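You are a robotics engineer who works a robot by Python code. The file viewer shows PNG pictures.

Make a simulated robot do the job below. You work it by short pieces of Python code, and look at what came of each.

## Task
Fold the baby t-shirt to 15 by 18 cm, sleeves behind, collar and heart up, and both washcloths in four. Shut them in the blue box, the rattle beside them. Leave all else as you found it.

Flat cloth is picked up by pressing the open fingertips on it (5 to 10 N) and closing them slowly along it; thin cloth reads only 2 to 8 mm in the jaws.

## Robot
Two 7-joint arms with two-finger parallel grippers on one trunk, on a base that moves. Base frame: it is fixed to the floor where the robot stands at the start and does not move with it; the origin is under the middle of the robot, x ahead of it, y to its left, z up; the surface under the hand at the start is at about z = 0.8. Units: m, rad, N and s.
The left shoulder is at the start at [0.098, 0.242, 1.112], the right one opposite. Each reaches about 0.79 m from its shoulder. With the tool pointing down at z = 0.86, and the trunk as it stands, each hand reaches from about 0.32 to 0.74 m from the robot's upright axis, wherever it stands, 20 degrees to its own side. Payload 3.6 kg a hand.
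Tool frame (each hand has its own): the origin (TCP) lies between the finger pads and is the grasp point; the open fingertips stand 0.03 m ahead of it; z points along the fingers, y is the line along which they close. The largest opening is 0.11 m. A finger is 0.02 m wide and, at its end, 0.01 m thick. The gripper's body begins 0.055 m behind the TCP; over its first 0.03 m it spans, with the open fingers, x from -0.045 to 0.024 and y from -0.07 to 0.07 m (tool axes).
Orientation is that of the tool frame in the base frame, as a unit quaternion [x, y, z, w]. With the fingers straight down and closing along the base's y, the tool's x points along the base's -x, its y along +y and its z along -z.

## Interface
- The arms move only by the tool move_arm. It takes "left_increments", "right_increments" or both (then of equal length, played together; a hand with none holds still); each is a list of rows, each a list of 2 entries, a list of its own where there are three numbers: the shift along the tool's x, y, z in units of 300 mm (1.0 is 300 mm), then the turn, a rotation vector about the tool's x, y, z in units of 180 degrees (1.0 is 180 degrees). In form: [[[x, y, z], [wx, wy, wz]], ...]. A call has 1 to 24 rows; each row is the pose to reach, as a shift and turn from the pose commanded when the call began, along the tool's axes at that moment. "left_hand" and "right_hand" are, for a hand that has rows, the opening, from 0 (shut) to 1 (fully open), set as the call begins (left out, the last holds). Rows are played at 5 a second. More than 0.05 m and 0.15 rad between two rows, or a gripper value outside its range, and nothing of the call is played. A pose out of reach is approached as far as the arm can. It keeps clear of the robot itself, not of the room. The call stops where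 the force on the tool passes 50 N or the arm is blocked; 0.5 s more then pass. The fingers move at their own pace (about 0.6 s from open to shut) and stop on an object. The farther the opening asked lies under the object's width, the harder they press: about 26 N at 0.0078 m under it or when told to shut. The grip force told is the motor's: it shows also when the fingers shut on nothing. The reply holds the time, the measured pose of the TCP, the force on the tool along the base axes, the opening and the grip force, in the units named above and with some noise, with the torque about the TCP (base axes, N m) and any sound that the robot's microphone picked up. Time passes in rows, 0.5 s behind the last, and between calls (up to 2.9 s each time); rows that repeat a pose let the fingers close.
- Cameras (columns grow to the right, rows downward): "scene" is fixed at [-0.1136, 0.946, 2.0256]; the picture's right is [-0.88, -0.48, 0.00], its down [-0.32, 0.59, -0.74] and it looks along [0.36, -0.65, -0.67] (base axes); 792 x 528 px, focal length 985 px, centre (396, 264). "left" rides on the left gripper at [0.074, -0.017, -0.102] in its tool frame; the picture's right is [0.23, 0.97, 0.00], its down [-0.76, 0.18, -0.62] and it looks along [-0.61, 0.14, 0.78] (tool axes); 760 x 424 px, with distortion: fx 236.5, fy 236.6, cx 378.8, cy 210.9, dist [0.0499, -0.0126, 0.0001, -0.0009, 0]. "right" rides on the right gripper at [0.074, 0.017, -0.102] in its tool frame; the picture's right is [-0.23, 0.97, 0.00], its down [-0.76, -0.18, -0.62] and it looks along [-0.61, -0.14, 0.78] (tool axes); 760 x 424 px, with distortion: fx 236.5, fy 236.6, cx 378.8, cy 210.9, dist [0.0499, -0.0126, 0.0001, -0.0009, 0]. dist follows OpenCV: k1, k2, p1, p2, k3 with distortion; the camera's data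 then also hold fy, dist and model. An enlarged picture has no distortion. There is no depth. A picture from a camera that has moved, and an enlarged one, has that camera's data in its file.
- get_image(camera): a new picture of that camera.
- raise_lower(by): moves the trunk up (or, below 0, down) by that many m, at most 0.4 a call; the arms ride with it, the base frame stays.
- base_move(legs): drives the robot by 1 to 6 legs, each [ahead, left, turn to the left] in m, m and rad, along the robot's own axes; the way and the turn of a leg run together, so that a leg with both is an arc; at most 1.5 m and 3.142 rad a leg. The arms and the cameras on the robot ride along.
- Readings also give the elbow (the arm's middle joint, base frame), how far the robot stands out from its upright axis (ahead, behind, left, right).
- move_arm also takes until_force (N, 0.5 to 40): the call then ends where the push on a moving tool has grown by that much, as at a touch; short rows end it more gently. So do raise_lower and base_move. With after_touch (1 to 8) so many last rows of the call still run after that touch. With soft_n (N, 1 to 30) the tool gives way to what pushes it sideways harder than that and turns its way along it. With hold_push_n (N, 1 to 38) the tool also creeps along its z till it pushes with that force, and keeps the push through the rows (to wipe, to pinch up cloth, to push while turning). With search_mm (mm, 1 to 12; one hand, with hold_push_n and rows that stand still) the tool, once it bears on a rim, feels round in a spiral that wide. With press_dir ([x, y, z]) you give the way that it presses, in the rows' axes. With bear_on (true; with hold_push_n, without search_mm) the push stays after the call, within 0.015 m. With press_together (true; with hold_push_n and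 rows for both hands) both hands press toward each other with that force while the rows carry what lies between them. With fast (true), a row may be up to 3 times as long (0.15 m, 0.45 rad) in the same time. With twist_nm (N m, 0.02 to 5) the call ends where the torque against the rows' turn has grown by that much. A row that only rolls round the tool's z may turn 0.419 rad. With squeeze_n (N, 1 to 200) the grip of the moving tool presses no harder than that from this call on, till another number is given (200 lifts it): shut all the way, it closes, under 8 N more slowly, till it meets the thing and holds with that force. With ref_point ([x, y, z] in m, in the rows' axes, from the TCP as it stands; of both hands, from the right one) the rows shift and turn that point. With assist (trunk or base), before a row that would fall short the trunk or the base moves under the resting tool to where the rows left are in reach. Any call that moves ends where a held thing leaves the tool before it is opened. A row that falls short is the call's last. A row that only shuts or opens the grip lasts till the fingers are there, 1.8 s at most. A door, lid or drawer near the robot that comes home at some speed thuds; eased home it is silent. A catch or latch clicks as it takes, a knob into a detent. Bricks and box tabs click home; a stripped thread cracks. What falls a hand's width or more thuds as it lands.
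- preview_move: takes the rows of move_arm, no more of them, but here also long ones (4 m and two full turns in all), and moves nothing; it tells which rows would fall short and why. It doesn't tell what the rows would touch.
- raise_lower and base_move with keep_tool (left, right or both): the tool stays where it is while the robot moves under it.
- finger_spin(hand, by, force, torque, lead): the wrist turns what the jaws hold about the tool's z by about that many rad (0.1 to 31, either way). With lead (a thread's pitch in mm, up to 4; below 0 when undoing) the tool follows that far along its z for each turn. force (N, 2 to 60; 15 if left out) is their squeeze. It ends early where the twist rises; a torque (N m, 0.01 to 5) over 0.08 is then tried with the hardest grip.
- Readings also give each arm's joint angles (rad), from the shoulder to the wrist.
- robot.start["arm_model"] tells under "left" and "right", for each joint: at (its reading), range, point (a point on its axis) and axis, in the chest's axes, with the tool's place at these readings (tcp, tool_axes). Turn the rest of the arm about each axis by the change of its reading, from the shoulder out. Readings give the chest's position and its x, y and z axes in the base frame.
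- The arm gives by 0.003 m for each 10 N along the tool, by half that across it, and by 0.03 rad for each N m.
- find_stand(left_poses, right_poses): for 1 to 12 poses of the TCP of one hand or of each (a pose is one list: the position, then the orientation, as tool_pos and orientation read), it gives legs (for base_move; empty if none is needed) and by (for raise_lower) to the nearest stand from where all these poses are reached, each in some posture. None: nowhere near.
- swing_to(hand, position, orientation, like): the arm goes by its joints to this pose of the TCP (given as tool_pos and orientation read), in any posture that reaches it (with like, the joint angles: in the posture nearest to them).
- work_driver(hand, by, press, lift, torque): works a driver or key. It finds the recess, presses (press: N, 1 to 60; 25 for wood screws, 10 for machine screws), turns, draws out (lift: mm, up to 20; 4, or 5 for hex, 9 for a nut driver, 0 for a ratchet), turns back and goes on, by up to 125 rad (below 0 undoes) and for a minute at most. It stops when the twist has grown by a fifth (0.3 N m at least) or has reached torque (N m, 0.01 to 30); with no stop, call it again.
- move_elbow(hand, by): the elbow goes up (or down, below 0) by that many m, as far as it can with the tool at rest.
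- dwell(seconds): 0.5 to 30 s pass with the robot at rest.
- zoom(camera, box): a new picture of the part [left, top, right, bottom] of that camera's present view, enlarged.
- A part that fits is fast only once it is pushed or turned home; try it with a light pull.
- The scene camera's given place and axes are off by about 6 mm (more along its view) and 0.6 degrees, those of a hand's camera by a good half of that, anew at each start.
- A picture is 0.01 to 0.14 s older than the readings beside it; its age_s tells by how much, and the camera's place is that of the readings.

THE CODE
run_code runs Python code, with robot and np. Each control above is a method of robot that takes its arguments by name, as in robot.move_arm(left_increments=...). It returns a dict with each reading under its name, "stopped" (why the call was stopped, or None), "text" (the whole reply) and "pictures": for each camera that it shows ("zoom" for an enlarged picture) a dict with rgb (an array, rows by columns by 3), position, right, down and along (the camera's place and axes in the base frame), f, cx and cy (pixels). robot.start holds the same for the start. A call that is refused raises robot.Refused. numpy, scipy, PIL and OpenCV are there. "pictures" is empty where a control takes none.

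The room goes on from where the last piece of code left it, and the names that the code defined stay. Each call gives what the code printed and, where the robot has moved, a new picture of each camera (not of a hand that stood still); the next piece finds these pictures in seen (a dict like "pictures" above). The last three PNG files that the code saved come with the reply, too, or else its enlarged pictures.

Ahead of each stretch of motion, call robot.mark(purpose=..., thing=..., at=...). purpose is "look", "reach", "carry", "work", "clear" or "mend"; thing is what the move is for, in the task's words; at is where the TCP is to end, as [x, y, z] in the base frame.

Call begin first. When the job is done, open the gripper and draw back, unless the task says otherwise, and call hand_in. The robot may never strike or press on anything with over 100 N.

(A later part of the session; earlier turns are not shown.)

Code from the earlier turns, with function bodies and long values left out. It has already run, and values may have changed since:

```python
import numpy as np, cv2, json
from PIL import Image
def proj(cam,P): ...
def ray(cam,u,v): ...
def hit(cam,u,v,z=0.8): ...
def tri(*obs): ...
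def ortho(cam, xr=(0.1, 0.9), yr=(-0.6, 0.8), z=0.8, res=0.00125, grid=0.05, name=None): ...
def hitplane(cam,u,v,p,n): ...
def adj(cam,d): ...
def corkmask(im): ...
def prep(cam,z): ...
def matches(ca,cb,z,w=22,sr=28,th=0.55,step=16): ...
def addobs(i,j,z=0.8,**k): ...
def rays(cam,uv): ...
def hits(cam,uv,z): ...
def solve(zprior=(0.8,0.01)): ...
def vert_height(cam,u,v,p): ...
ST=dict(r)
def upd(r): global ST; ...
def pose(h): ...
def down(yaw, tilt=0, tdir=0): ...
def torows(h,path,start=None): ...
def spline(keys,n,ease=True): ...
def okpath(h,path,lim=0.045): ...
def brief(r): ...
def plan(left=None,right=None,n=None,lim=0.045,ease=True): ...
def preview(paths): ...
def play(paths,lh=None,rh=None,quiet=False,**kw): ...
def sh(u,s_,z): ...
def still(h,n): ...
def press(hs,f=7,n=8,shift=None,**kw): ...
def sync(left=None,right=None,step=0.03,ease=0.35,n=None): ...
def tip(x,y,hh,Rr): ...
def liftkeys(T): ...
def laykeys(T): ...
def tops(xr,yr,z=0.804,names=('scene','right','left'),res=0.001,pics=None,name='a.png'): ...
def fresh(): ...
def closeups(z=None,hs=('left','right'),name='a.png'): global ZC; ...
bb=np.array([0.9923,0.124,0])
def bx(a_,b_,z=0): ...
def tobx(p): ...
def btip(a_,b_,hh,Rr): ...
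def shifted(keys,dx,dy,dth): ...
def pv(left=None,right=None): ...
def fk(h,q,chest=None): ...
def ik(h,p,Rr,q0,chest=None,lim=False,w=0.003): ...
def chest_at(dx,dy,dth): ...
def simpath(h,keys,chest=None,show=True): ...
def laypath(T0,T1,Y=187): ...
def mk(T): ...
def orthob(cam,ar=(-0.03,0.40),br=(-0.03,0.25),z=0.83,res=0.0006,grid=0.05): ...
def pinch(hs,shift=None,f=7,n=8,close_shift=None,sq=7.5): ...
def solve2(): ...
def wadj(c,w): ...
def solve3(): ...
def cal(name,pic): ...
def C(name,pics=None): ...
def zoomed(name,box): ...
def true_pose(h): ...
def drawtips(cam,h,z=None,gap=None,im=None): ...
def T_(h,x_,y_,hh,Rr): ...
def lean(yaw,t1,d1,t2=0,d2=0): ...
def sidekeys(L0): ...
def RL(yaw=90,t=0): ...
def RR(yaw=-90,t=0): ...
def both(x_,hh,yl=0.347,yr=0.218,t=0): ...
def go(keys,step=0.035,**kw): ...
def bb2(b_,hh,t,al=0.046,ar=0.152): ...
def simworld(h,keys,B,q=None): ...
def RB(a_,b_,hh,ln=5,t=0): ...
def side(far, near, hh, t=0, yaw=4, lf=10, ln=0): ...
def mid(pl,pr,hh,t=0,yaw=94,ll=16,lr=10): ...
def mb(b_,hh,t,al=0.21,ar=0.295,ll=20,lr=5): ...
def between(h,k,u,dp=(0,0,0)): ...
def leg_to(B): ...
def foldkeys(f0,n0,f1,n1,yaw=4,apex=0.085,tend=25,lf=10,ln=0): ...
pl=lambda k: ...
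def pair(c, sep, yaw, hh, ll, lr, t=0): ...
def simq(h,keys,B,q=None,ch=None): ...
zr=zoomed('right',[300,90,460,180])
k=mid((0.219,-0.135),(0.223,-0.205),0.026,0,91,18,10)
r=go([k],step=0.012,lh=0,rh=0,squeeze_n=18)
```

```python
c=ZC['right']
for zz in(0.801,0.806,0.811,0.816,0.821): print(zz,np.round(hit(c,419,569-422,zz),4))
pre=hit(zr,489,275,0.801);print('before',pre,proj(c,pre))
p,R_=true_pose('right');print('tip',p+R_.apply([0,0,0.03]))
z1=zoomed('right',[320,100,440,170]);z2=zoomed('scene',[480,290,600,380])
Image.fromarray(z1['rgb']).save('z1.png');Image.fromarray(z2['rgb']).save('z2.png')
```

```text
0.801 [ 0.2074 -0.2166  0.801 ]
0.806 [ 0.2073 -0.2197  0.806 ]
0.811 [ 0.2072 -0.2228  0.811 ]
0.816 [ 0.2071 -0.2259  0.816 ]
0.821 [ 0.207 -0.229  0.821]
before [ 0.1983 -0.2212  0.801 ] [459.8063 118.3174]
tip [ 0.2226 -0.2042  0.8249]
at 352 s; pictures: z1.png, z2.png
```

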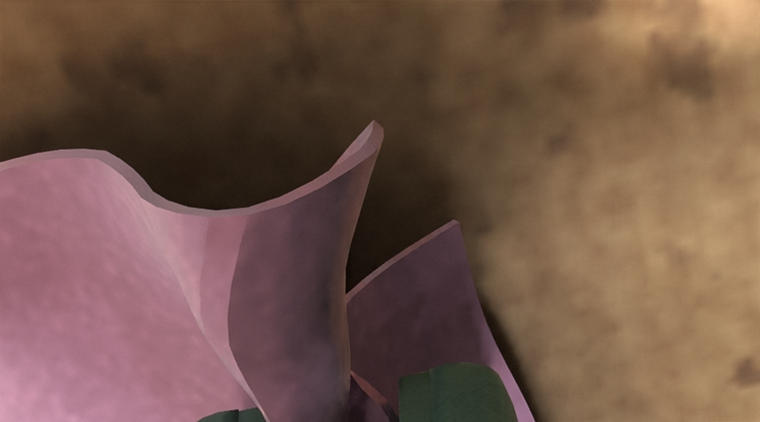

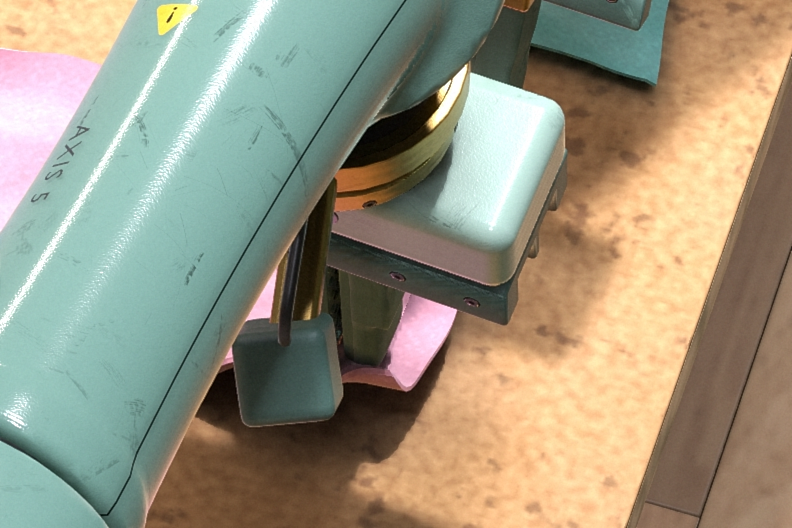

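```python
def m2(x_,hh,t,dy): return mid((x_,-0.135+dy),(x_+0.002,-0.2015+dy),hh,t,92,18,10)
ks=[m2(0.245,0.066,3,0.003),m2(0.30,0.083,0,0.007),m2(0.352,0.056,-4,0.010),m2(0.381,0.018,-3,0.012)]
t=pv([a[0] for a in ks],[a[1] for a in ks]);print(t)
if t.startswith('every'):
    r=go(ks,step=0.022)
    P=fresh();tops((0.18,0.48),(-0.30,-0.02),z=0.805,res=0.0007,pics=P)
```

```text
every row is in reach
t 355.0 stopped None
  left [ 0.382  -0.1085  0.8452] [ 0.683  0.714 -0.128  0.092] F [0.5, -1.3, 0.3] gap 0.0022 grip 16.2 elb [0.207, 0.1752, 1.0211] q [1.464, 0.325, -1.293, 1.244, 1.937, -1.665, -0.054]
  right [ 0.3867 -0.1991  0.847 ] [ 0.714 -0.694 -0.079 -0.039] F [-0.3, 1.7, 0.3] gap 0.0118 grip 16.2 elb [0.1579, -0.392, 1.0569] q [1.609, 0.133, -1.487, 0.944, -2.124, 1.749, 1.682]
  > left joints allow a turn about the tool's z of: [2.967, -3.665]
  > right joints allow a turn about the tool's z of: [1.396, -4.712]
at 355 s; pictures: scene, right, left, a.png
```

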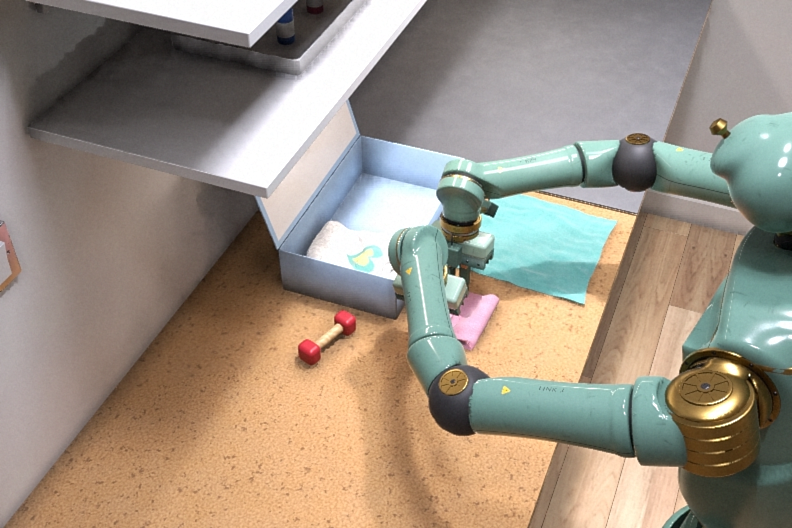

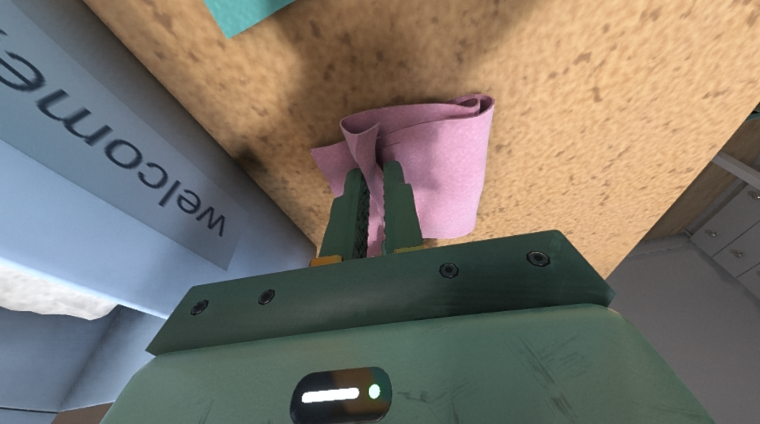

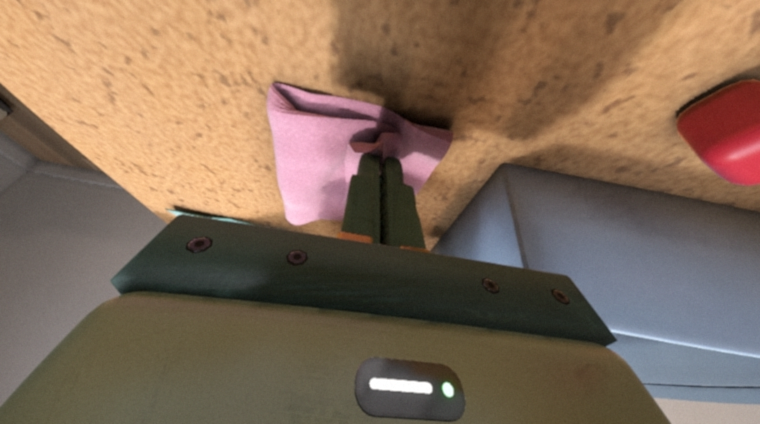

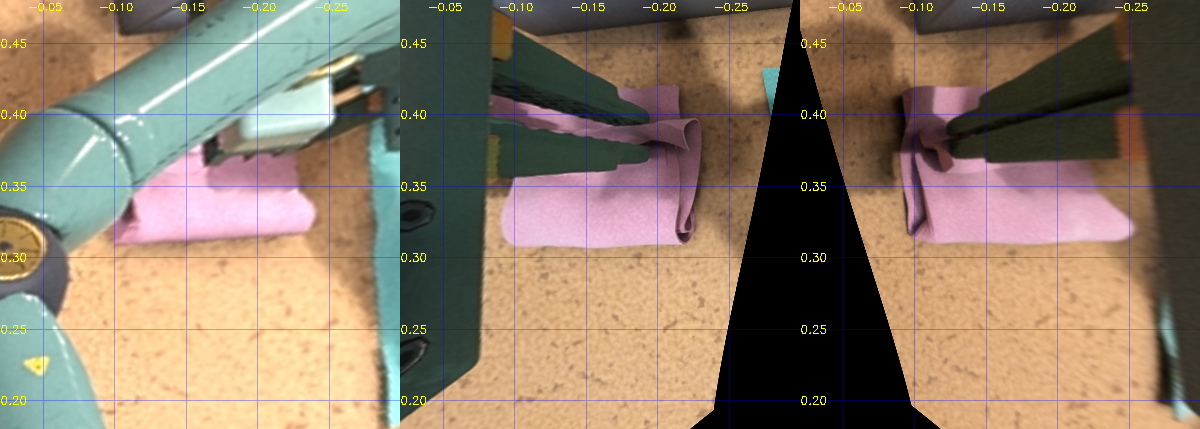

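```python
k1=m2(0.384,0.021,0,0.012)
ks=[m2(0.403,0.026,4,0.012),m2(0.400,0.055,3,0.012),m2(0.36,0.066,0,0.010),pair((0.330,-0.163),0.076,91,0.04,18,10)]
t=pv([a[0] for a in [k1]+ks],[a[1] for a in [k1]+ks]);print(t)
if t.startswith('every'):
    robot.mark(purpose='clear',thing='pink washcloth',at=list(map(float,ks[1][1][0])))
    r=play(sync([k1[0]],[k1[1]],n=3),lh=0.03,rh=0.03,quiet=True)
    robot.mark(purpose='reach',thing='folded pink washcloth, fold edge',at=list(map(float,ks[-1][1][0])))
    r=go(ks,step=0.02)
    P=fresh();tops((0.22,0.48),(-0.30,-0.04),z=0.806,res=0.0006,pics=P)
    closeups(0.803,name='b.png')
```

```text
every row is in reach
t 358.8 stopped None
  left [ 0.3284 -0.1124  0.8683] [ 0.691  0.706 -0.109  0.11 ] F [0.2, 0.1, -0.1] gap 0.0302 grip 0.1 elb [0.2029, 0.2061, 1.0261] q [1.478, 0.428, -1.328, 1.587, 1.887, -1.66, 0.169]
  right [ 0.3306 -0.2096  0.8698] [ 0.71  -0.699 -0.06  -0.062] F [0.1, -0.1, 0.1] gap 0.0297 grip 0.0 elb [0.1388, -0.4608, 1.0581] q [1.604, 0.361, -1.463, 1.442, -2.189, 1.74, 1.969]
  > left joints allow a turn about the tool's z of: [3.316, -2.967]
  > right joints allow a turn about the tool's z of: [1.396, -5.061]
at 359 s; pictures: scene, right, left, a.png, b.png
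```

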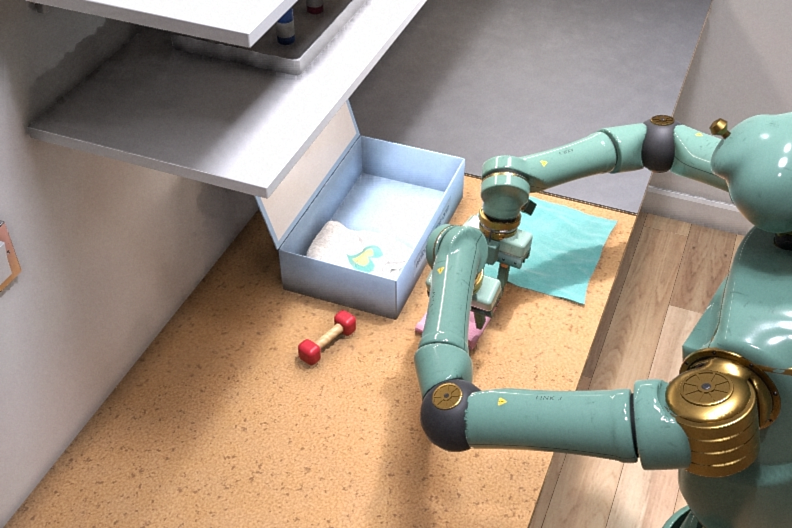

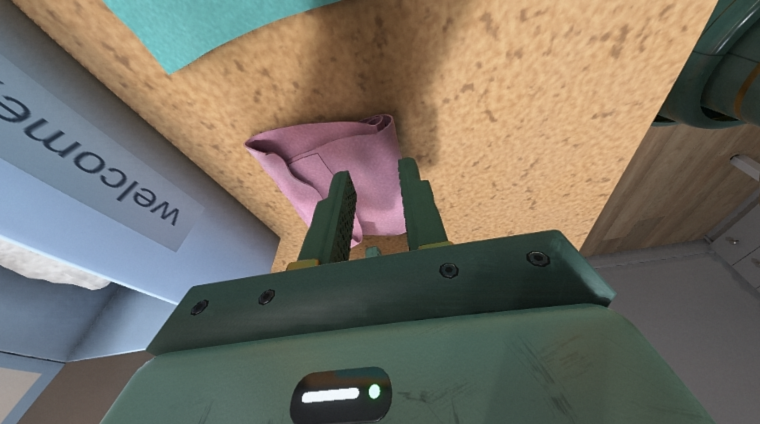

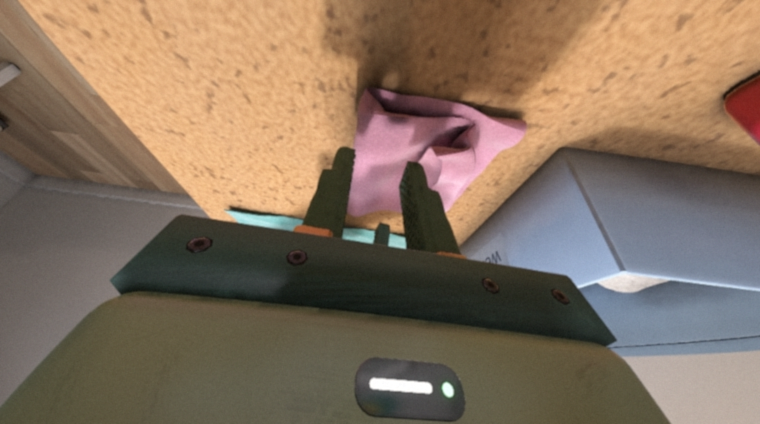

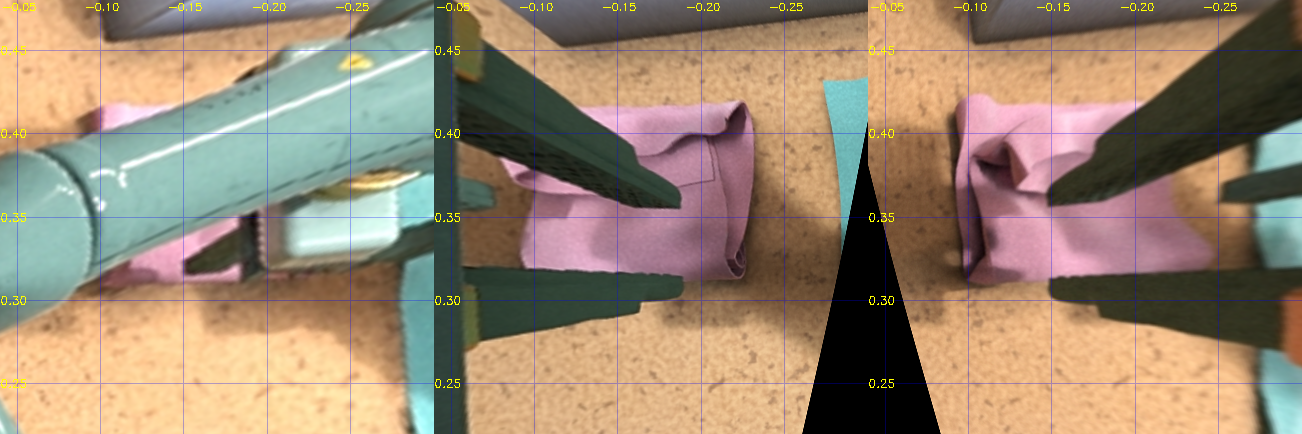

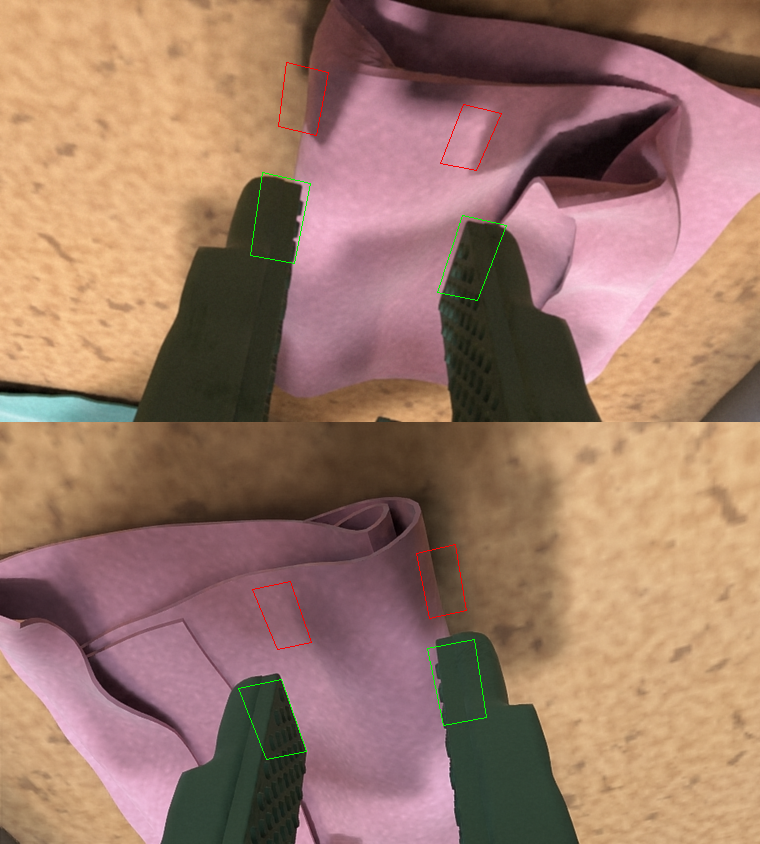

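```python
def sw(x_,hh,t): return mid((x_,-0.126),(x_+0.002,-0.197),hh+0.0003,t,92,14,4)[0],mid((x_,-0.126),(x_+0.002,-0.197),hh-0.0007,t,92,14,4)[1]
ks=[sw(0.340,0.022,0),sw(0.349,0.008,0),sw(0.383,0.008,4),sw(0.404,0.011,8),sw(0.420,0.018,10),sw(0.412,0.048,6)]
t=pv([a[0] for a in ks],[a[1] for a in ks]);print(t)
if t.startswith('every'):
    robot.mark(purpose='work',thing='pink washcloth, smooth the ends',at=list(map(float,ks[4][1][0])))
    r=go(ks[:2],step=0.012,lh=0.004,rh=0.004)
    if not r['stopped']: r=go(ks[2:],step=0.012)
    P=fresh();tops((0.22,0.48),(-0.30,-0.04),z=0.806,res=0.0006,pics=P)
    zl=zoomed('left',[230,60,470,230]);zr=zoomed('right',[290,80,530,240])
    Image.fromarray(np.vstack([zl['rgb'],zr['rgb']])).save('z1.png')
```

```text
every row is in reach
t 360.6 stopped None
  left [ 0.3478 -0.1148  0.8378] [ 0.691  0.713 -0.086  0.086] F [0.6, 0.2, 0.2] gap 0.0043 grip 0.0 elb [0.2051, 0.1838, 1.0179] q [1.461, 0.354, -1.358, 1.435, 1.85, -1.67, 0.113]
  right [ 0.3525 -0.2019  0.8372] [ 0.721 -0.692 -0.024 -0.025] F [-0.1, -0.5, 0.2] gap 0.0027 grip 0.0 elb [0.1511, -0.4219, 1.0539] q [1.604, 0.232, -1.545, 1.244, -2.229, 1.733, 1.897]
  > left joints allow a turn about the tool's z of: [2.967, -2.443]
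  > right joints allow a turn about the tool's z of: [1.396, -4.887]
t 363.7 stopped None
  left [ 0.4084 -0.1146  0.877 ] [ 0.693  0.708 -0.046  0.128] F [0.6, 0.5, 0.0] gap 0.0043 grip 0.1 elb [0.2129, 0.1641, 1.0402] q [1.534, 0.291, -1.302, 1.253, 1.808, -1.677, -0.016]
  right [ 0.4115 -0.2024  0.8765] [ 0.718 -0.693  0.014 -0.063] F [0.0, -0.4, 0.0] gap 0.0027 grip 0.1 elb [0.1608, -0.392, 1.0778] q [1.681, 0.133, -1.522, 1.005, -2.22, 1.695, 1.777]
  > left joints allow a turn about the tool's z of: [2.967, -2.443]
  > right joints allow a turn about the tool's z of: [1.396, -4.887]
at 364 s; pictures: scene, right, left, a.png, z1.png
```

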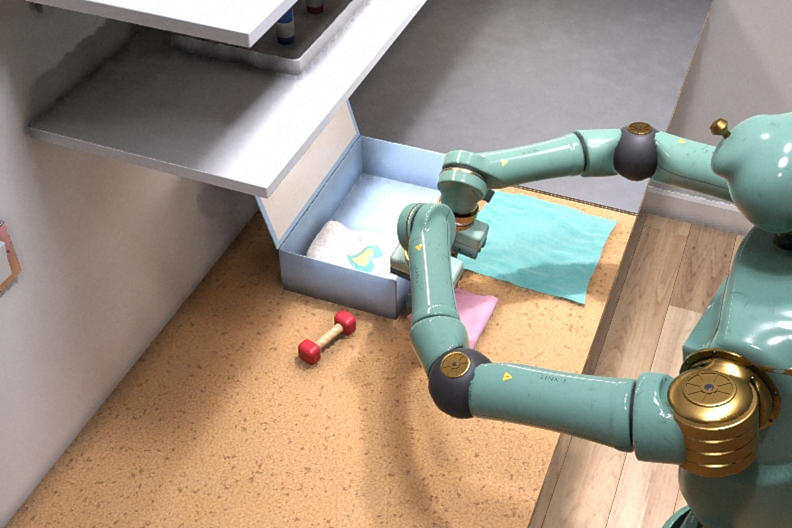

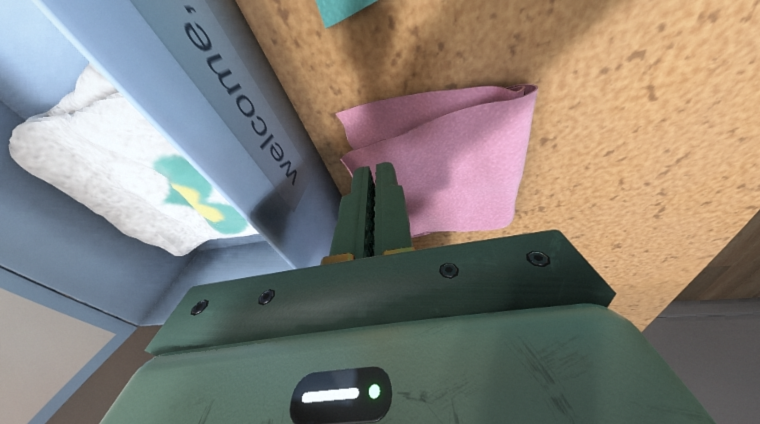

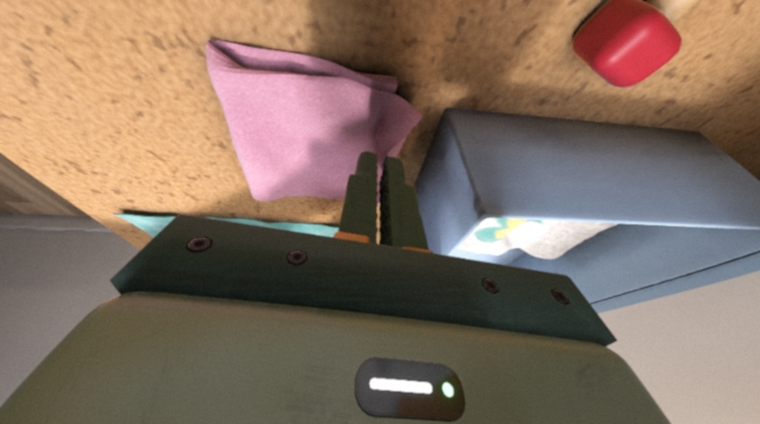

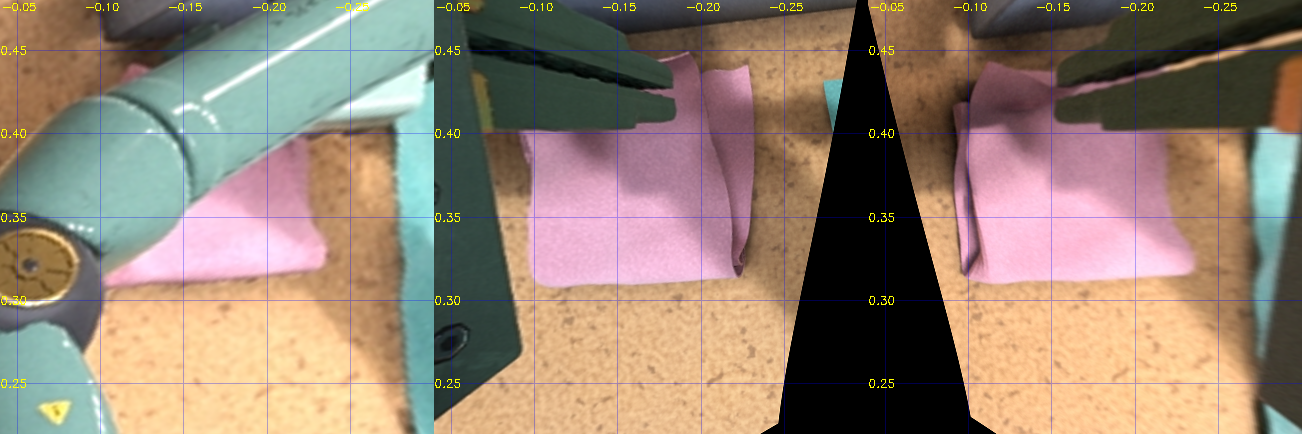

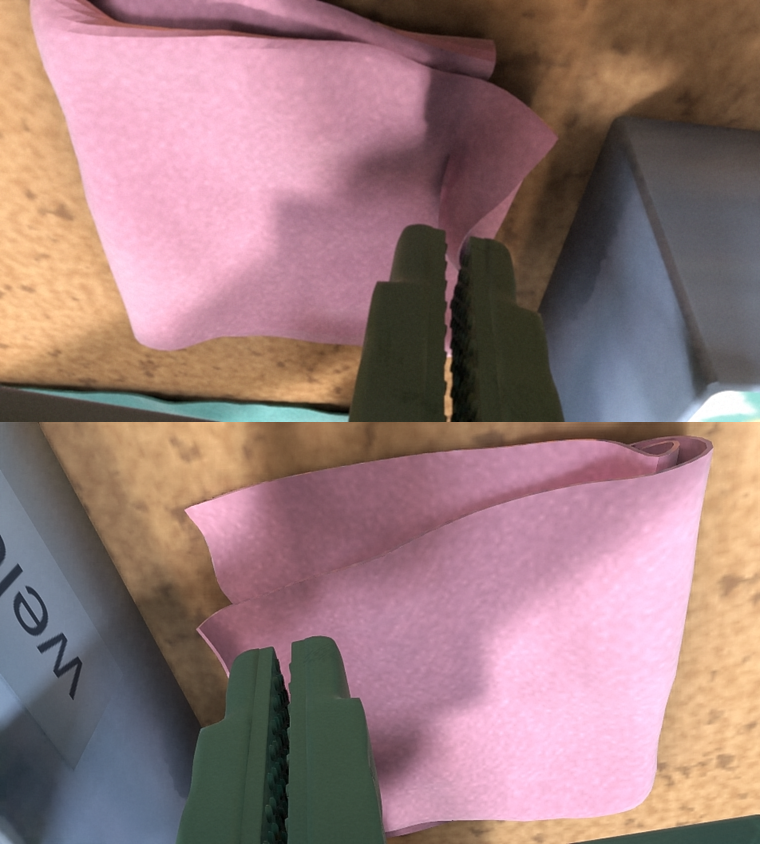

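```python
def sp(x_,hh,t=3): return mid((x_,-0.125),(x_+0.0035,-0.200),hh,t,92.5,18,9)
ks=[sp(0.36,0.05,4),sp(0.327,0.032),sp(0.326,0.010)]
t=pv([a[0] for a in ks],[a[1] for a in ks]);print(t)
if t.startswith('every'):
    robot.mark(purpose='reach',thing='folded pink washcloth, fold edge',at=list(map(float,ks[-1][1][0])))
    r=go(ks,step=0.022,lh=0.038,rh=0.038,quiet=True)
    closeups(0.803,name='b.png')
    r=pinch(['left','right'],f=7,n=6,close_shift={'left':[0.010,0,0],'right':[0.010,0,0]})
    closeups()
```

```text
every row is in reach
t 367.0 stopped None
  left [ 0.3229 -0.1148  0.829 ] [ 0.687  0.71  -0.088  0.131] F [-0.8, 2.1, 6.5] gap 0.0381 grip 0.0 elb [0.1941, 0.2081, 1.001] q [1.388, 0.429, -1.344, 1.614, 1.71, -1.576, 0.173]
  right [ 0.3289 -0.2062  0.8332] [ 0.719 -0.69  -0.037 -0.074] F [-0.2, -2.3, 5.9] gap 0.0377 grip 0.0 elb [0.136, -0.4591, 1.038] q [1.539, 0.354, -1.492, 1.454, -2.25, 1.646, 2.007]
  > left joints allow a turn about the tool's z of: [3.142, -2.793]
  > right joints allow a turn about the tool's z of: [1.222, -5.061]
t 369.7 stopped None
  left [ 0.3333 -0.1166  0.8299] [ 0.684  0.711 -0.09   0.133] F [0.9, -2.7, 7.8] gap 0.0113 grip 4.1 elb [0.1951, 0.203, 1.0019] q [1.393, 0.414, -1.332, 1.567, 1.717, -1.569, 0.14]
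  right [ 0.3381 -0.205   0.834 ] [ 0.722 -0.686 -0.04  -0.074] F [-2.0, 1.7, 7.0] gap 0.014 grip 5.1 elb [0.1389, -0.452, 1.039] q [1.546, 0.332, -1.489, 1.396, -2.232, 1.644, 1.962]
  > left joints allow a turn about the tool's z of: [3.142, -2.967]
  > right joints allow a turn about the tool's z of: [1.396, -5.061]
at 370 s; pictures: scene, right, left, b.png, a.png
```

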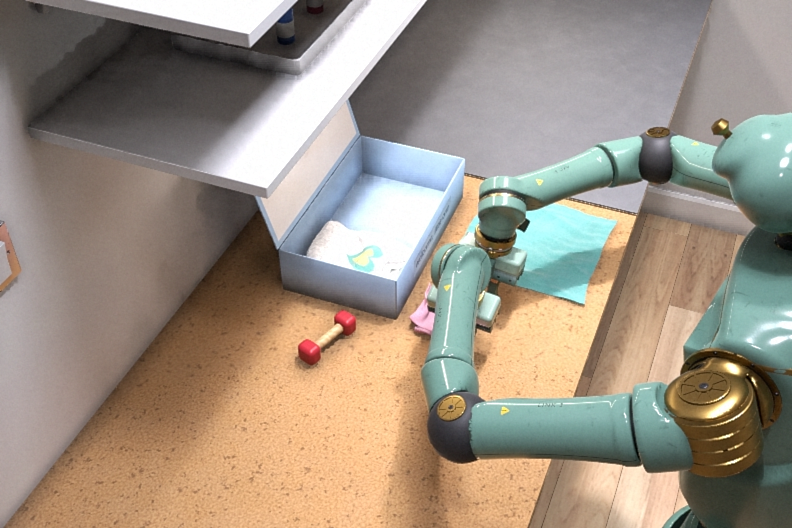

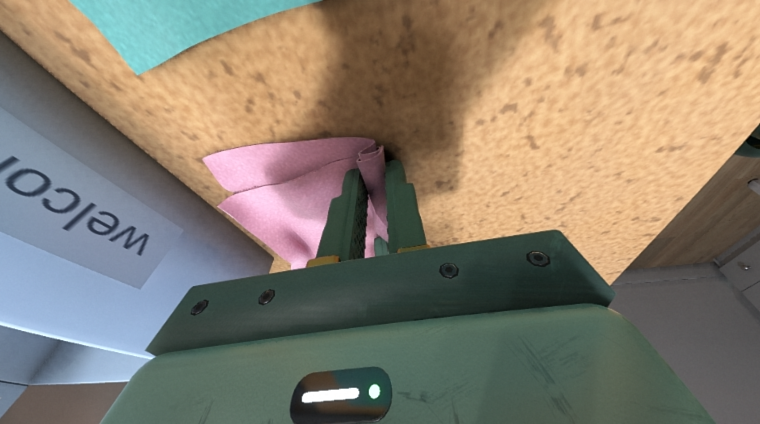

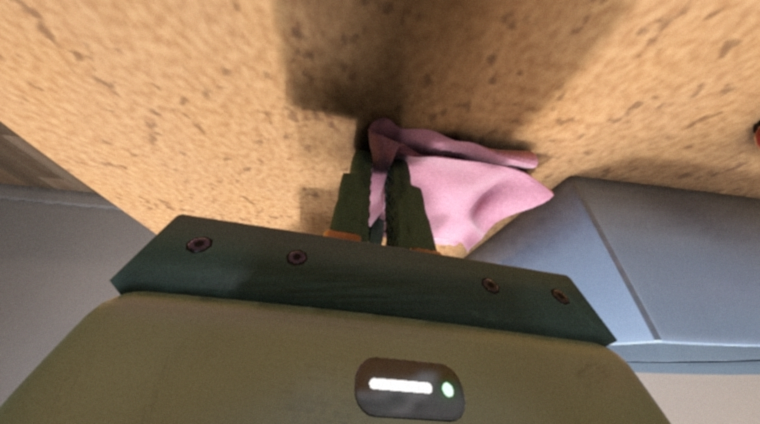

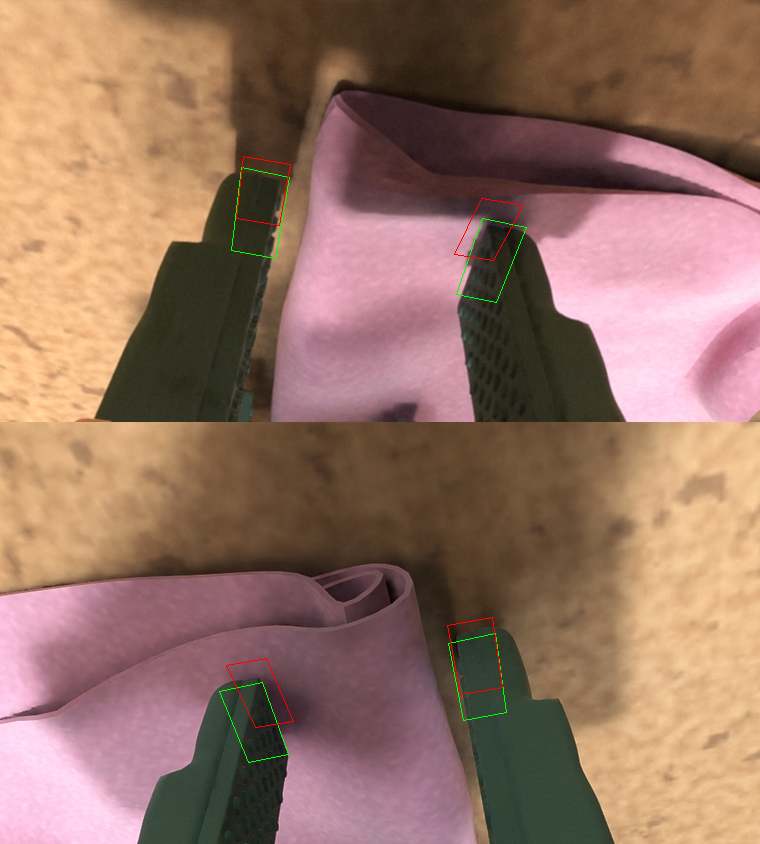

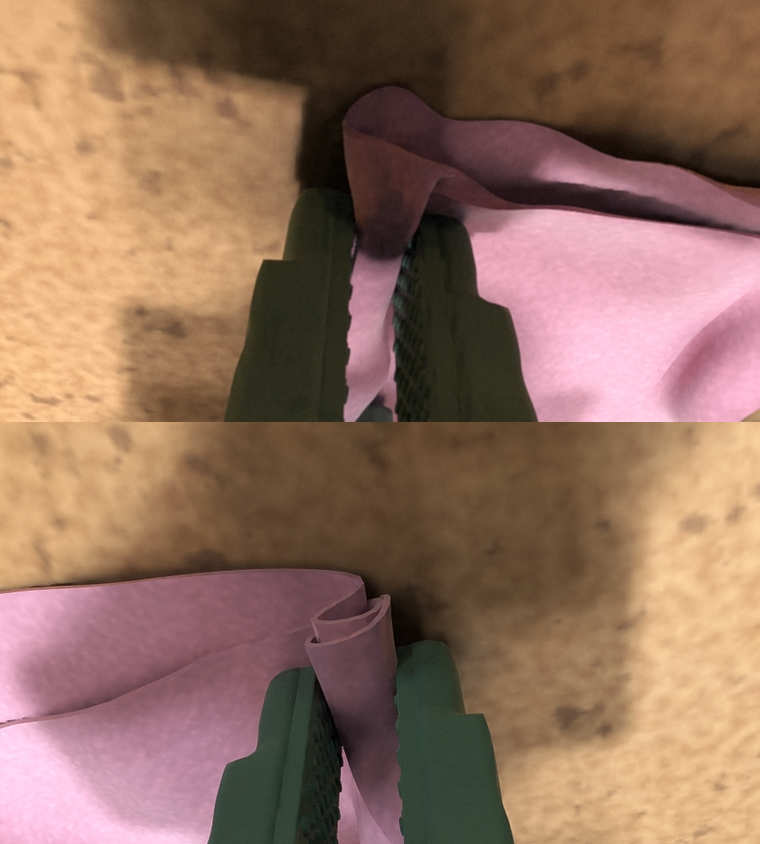

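```python
r=upd(robot.move_arm(left_increments=still('left',3),right_increments=still('right',3),left_hand=0.0,right_hand=0.0,hold_push_n=5,squeeze_n=17));brief(r)
BF=(-0.01,-0.055,-0.27);x0,y0,th=ST['robot x, y, heading'];d=(BF[0]-x0,BF[1]-y0,BF[2]-th)
WA,WB=0.213,0.286
kk=mb(0.068,0.128,-3,WA,WB,20,6)
rel=(shifted([kk[0]],*d)[0],shifted([kk[1]],*d)[0])
def sp2(x_,hh,t,dy=0,yaw=92.5): return pair((x_,-0.1625+dy),0.0735,yaw,hh,18,9,t)
ks=[sp2(0.341,0.025,2),sp2(0.36,0.095,0,-0.005),sp2(0.37,0.132,-1,-0.04,96),rel]
t=pv([a[0] for a in ks],[a[1] for a in ks]);print(t)
if t.startswith('every'):
    robot.mark(purpose='carry',thing='folded pink washcloth to the blue box',at=list(map(float,mb(0.135,0.014,12,WA,WB)[1][0])))
    r=go(ks,step=0.022)
    P=fresh();z=zoomed('scene',[380,170,580,350]);Image.fromarray(z['rgb']).save('z.png')
```

```text
t 370.8 stopped None
  left [ 0.3331 -0.1166  0.83  ] [ 0.685  0.711 -0.089  0.131] F [1.4, -1.2, 6.9] gap 0.0097 grip 15.8 elb [0.1949, 0.2021, 1.002] q [1.395, 0.412, -1.335, 1.567, 1.721, -1.574, 0.143]
  right [ 0.3383 -0.2052  0.8345] [ 0.722 -0.687 -0.043 -0.072] F [-1.9, 1.7, 5.2] gap 0.0118 grip 13.7 elb [0.139, -0.4509, 1.0399] q [1.548, 0.33, -1.489, 1.391, -2.227, 1.649, 1.96]
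  > left joints allow a turn about the tool's z of: [3.142, -2.967]
  > right joints allow a turn about the tool's z of: [1.396, -5.061]
every row is in reach
t 375.1 stopped None
  left [ 0.3773 -0.2449  0.9521] [ 0.59   0.788 -0.126  0.123] F [2.5, -3.9, 0.3] gap 0.0034 grip 15.9 elb [0.2131, 0.061, 1.091] q [1.702, -0.035, -1.314, 0.976, 1.976, -1.679, 0.319]
  right [ 0.4031 -0.3332  0.9553] [ 0.795 -0.603 -0.057 -0.014] F [-1.7, 4.3, -0.1] gap 0.0105 grip 13.2 elb [0.146, -0.4529, 1.1359] q [1.88, 0.333, -1.635, 0.916, -2.021, 1.979, 1.117]
  > left joints allow a turn about the tool's z of: [3.316, -3.142]
  > right joints allow a turn about the tool's z of: [1.92, -4.014]
at 376 s; pictures: scene, right, left, z.png
```

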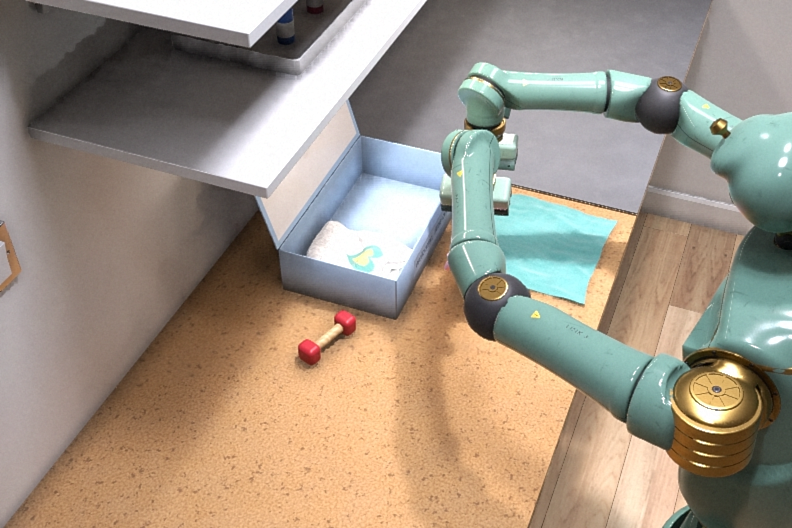

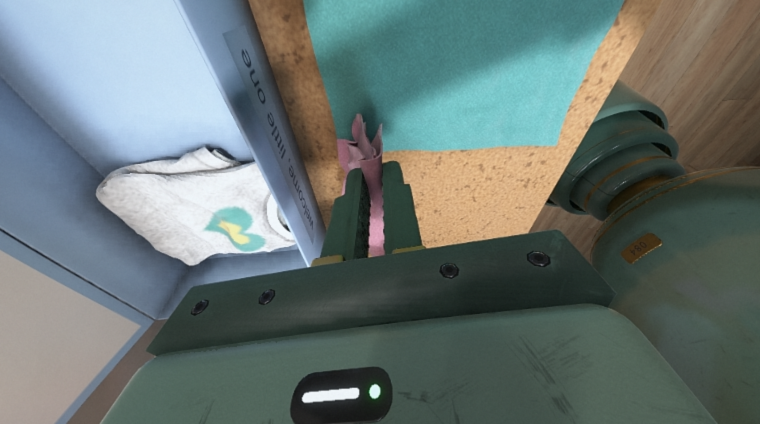

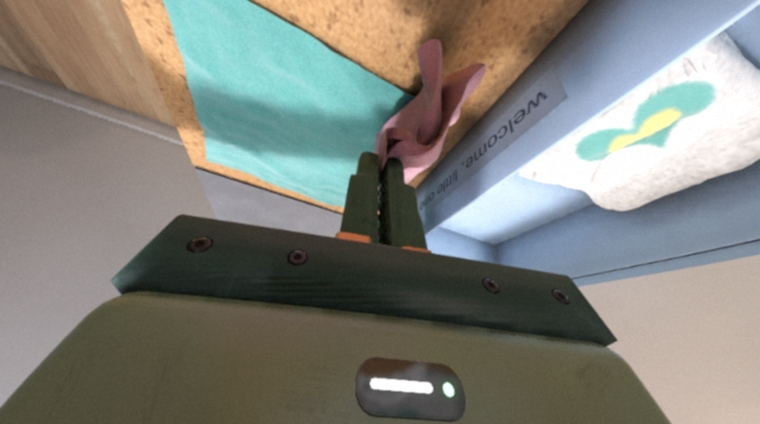

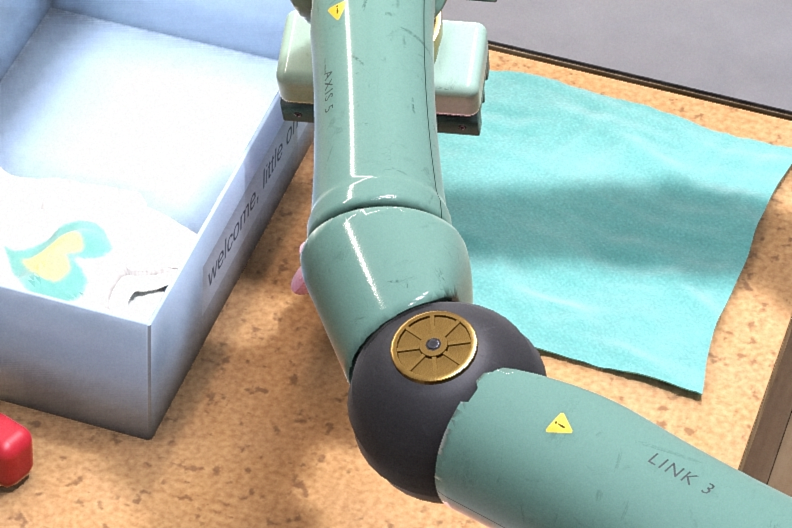

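```python
cl=C('left',P);cr=C('right',P)
for u,v in[(431,40),(484,66)]:
    for zz in(0.82,0.83): print(np.round(tobx(hit(cl,u,v,zz)),3),end=' ')
    print()
BM=(BF[0]-0.125*bb[0],BF[1]-0.125*bb[1],BF[2])
l1=leg_to(BM);ang=np.arctan2(bb[1],bb[0])-BF[2];l2=[float(0.125*np.cos(ang)),float(0.125*np.sin(ang)),0.0]
print(l1,l2)
r=upd(robot.base_move(legs=[l1,l2]));brief(r)
print(ST['robot x, y, heading'],tobx(ST['right_elbow']))
for h in('left','right'):
    p,R_=true_pose(h);print(h,tobx(p+R_.apply([0,0,0.03])))
P=fresh();z=zoomed('scene',[330,130,530,310]);Image.fromarray(z['rgb']).save('z.png')
```

```text
[ 0.104 -0.079  0.82 ] [ 0.101 -0.081  0.83 ] 
[ 0.103 -0.032  0.82 ] [ 0.099 -0.037  0.83 ] 
[0.07357167443355003, 0.034124996736630255, -0.15500000000000003] [0.11540735894442418, 0.04802230212591683, 0.0]
t 380.1 stopped None
  left [ 0.5496 -0.3005  0.9515] [ 0.65   0.739 -0.136  0.112] F [2.2, -4.7, 0.0] gap 0.0034 grip 16.3 elb [0.4338, 0.0279, 1.0901] q [1.702, -0.035, -1.312, 0.976, 1.976, -1.679, 0.318]
  right [ 0.5611 -0.3921  0.9546] [ 0.746 -0.663 -0.06  -0.015] F [-0.8, 4.6, -0.1] gap 0.0106 grip 13.3 elb [0.289, -0.468, 1.1359] q [1.88, 0.326, -1.641, 0.901, -2.018, 1.99, 1.101]
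[-0.0132, -0.0554, -0.274] [ 0.3341 -0.2093  1.1359]
left [0.2151 0.0688 0.9239]
right [0.2864 0.0683 0.9246]
at 383 s; pictures: scene, right, left, z.png
```

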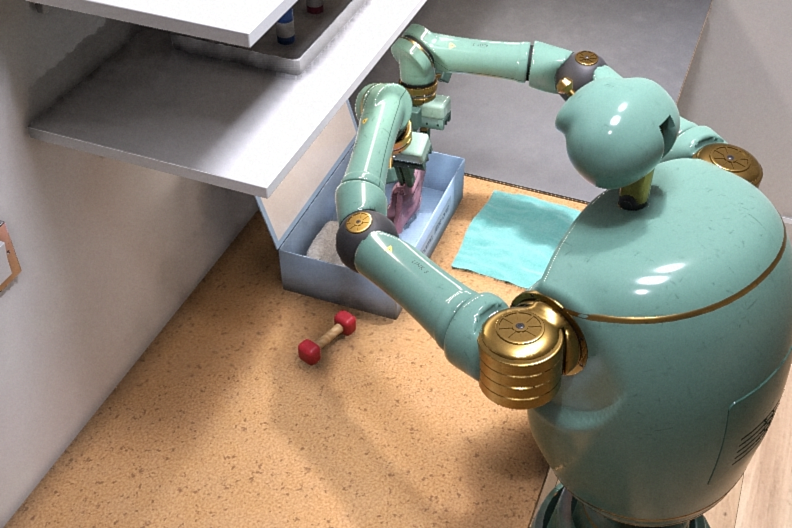

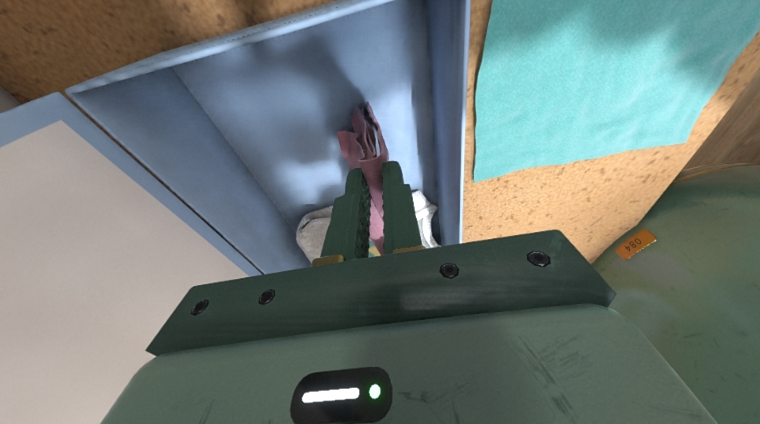

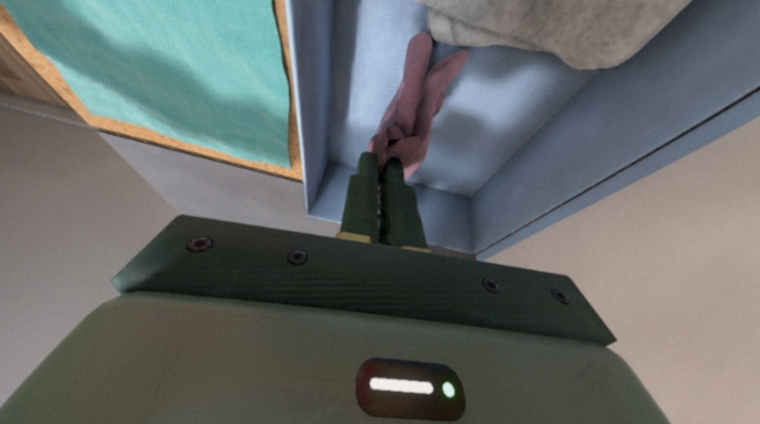

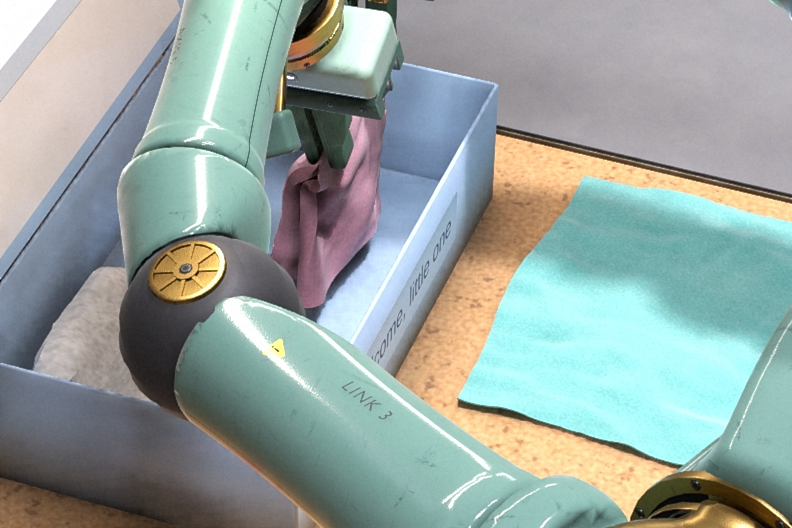

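```python
cl=C('left',P);cr=C('right',P)
print('near L',tri((cl,422,34),(z,312,307)))
for nm,(u,v) in{'near L':(422,34),'far L':(467,52)}.items():
    print(nm,[np.round(tobx(hit(cl,u,v,zz)),3) for zz in(0.805,0.815,0.825)])
for nm,(u,v) in{'R1':(367,102),'R2':(356,108),'R3':(338,132)}.items():
    print(nm,[np.round(tobx(hit(cr,u,v,zz)),3) for zz in(0.805,0.82,0.85)])
zl=zoomed('left',[340,10,520,190]);zr=zoomed('right',[300,80,440,190])
Image.fromarray(np.vstack([zl['rgb'],zr['rgb']])).save('z1.png')
WA,WB=0.216,0.285
for be,te in[(0.17,18),(0.178,20),(0.178,24)]:
    ks=[mb(0.03,0.118,-3,WA,WB,20,6),mb(0.08,0.104,2,WA,WB,20,6),mb(0.125,0.082,10,WA,WB,20,6),mb(be-0.016,0.048,te-2,WA,WB,20,6),mb(be,0.016,te,WA,WB,20,6)]
    print(be,te,pv([a[0] for a in ks],[a[1] for a in ks])[:150])
o=simq('right',[k[1] for k in ks],ST['robot x, y, heading']);print([np.round(a[2],3) for a in o])
```

```text
near L (array([ 0.5491, -0.2846,  0.8227]), array([0.0085, 0.0085]))
near L [array([0.188, 0.081, 0.805]), array([0.184, 0.08 , 0.815]), array([0.18 , 0.079, 0.825])]
far L [array([0.19 , 0.121, 0.805]), array([0.186, 0.118, 0.815]), array([0.182, 0.115, 0.825])]
R1 [array([0.29 , 0.066, 0.805]), array([0.296, 0.065, 0.82 ]), array([0.306, 0.063, 0.85 ])]
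R2 [array([0.288, 0.078, 0.805]), array([0.293, 0.076, 0.82 ]), array([0.304, 0.073, 0.85 ])]
R3 [array([0.269, 0.104, 0.805]), array([0.275, 0.101, 0.82 ]), array([0.288, 0.094, 0.85 ])]
0.17 18 every row is in reach
0.178 20 every row is in reach
0.178 24 every row is in reach
[array([ 0.374, -0.241,  1.13 ]), array([ 0.345, -0.215,  1.118]), array([ 0.327, -0.202,  1.098]), array([ 0.331, -0.208,  1.064]), array([ 0.31 , -0.199,  1.046])]
at 383 s; pictures: scene, z1.png
```

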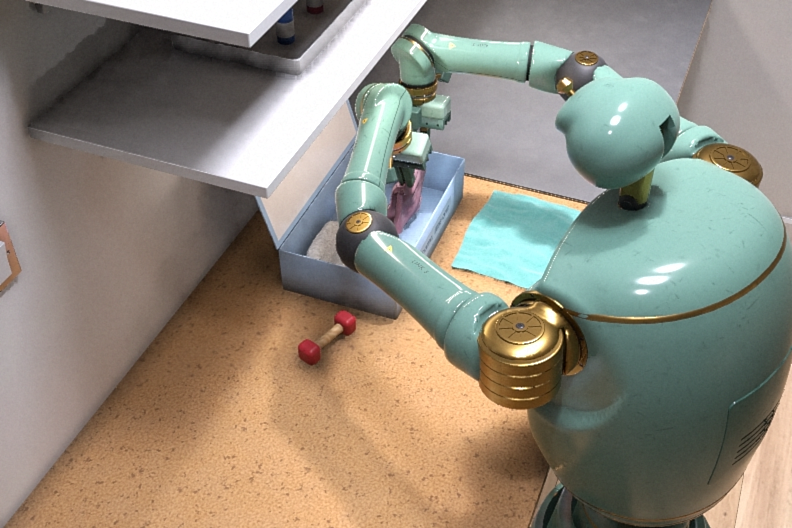

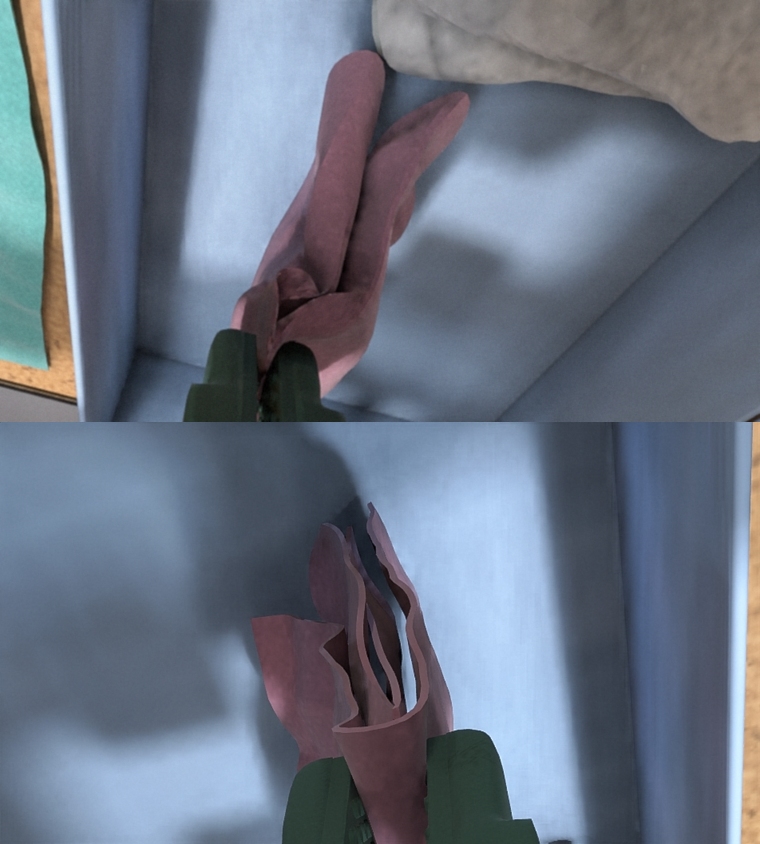

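```python
WA,WB=0.225,0.293
def w(b_,hh,t,ll=17): return mb(b_,hh,t,WA,WB,ll,6)
ks=[w(0.11,0.136,5,19),w(0.158,0.131,14,19),w(0.150,0.112,12,18),w(0.11,0.101,5),w(0.072,0.076,-5,16),w(0.050,0.045,-9,15),w(0.040,0.018,-11,15)]
t=pv([a[0] for a in ks],[a[1] for a in ks]);print(t)
o=simq('right',[k[1] for k in ks],ST['robot x, y, heading']);print([round(a[2][0],3) for a in o])
if t.startswith('every') and max(a[2][0] for a in o)<0.372:
    r=go(ks[:2],step=0.02,quiet=True)
    if not r['stopped']: r=go(ks[2:],step=0.014)
    print(tobx(ST['right_elbow']))
    P=fresh();z=zoomed('scene',[330,130,530,310]);Image.fromarray(z['rgb']).save('z.png')
    Image.fromarray(np.hstack([orthob(C(n,P),ar=(0.10,0.39),z=0.808) for n in('left','right')])).save('a.png')
```

```text
every row is in reach
[np.float64(0.32), np.float64(0.295), np.float64(0.298), np.float64(0.322), np.float64(0.322), np.float64(0.329), np.float64(0.327)]
t 388.5 stopped None
  left [ 0.5265 -0.3159  0.8461] [ 0.645  0.747 -0.158  0.037] F [0.6, -0.6, 0.5] gap 0.0034 grip 15.9 elb [0.403, -0.015, 1.0421] q [1.536, -0.195, -1.323, 0.677, 1.939, -1.634, 0.152]
  right [ 0.5383 -0.4016  0.8477] [ 0.74  -0.664 -0.101  0.037] F [0.0, 0.0, 0.2] gap 0.0102 grip 15.0 elb [0.2928, -0.4599, 1.081] q [1.707, 0.295, -1.7, 0.819, -2.018, 1.918, 1.086]
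  > left joints allow a turn about the tool's z of: [3.142, -2.793]
  > right joints allow a turn about the tool's z of: [1.92, -4.014]
[ 0.3266 -0.2046  1.081 ]
at 389 s; pictures: scene, right, left, z.png, a.png
```

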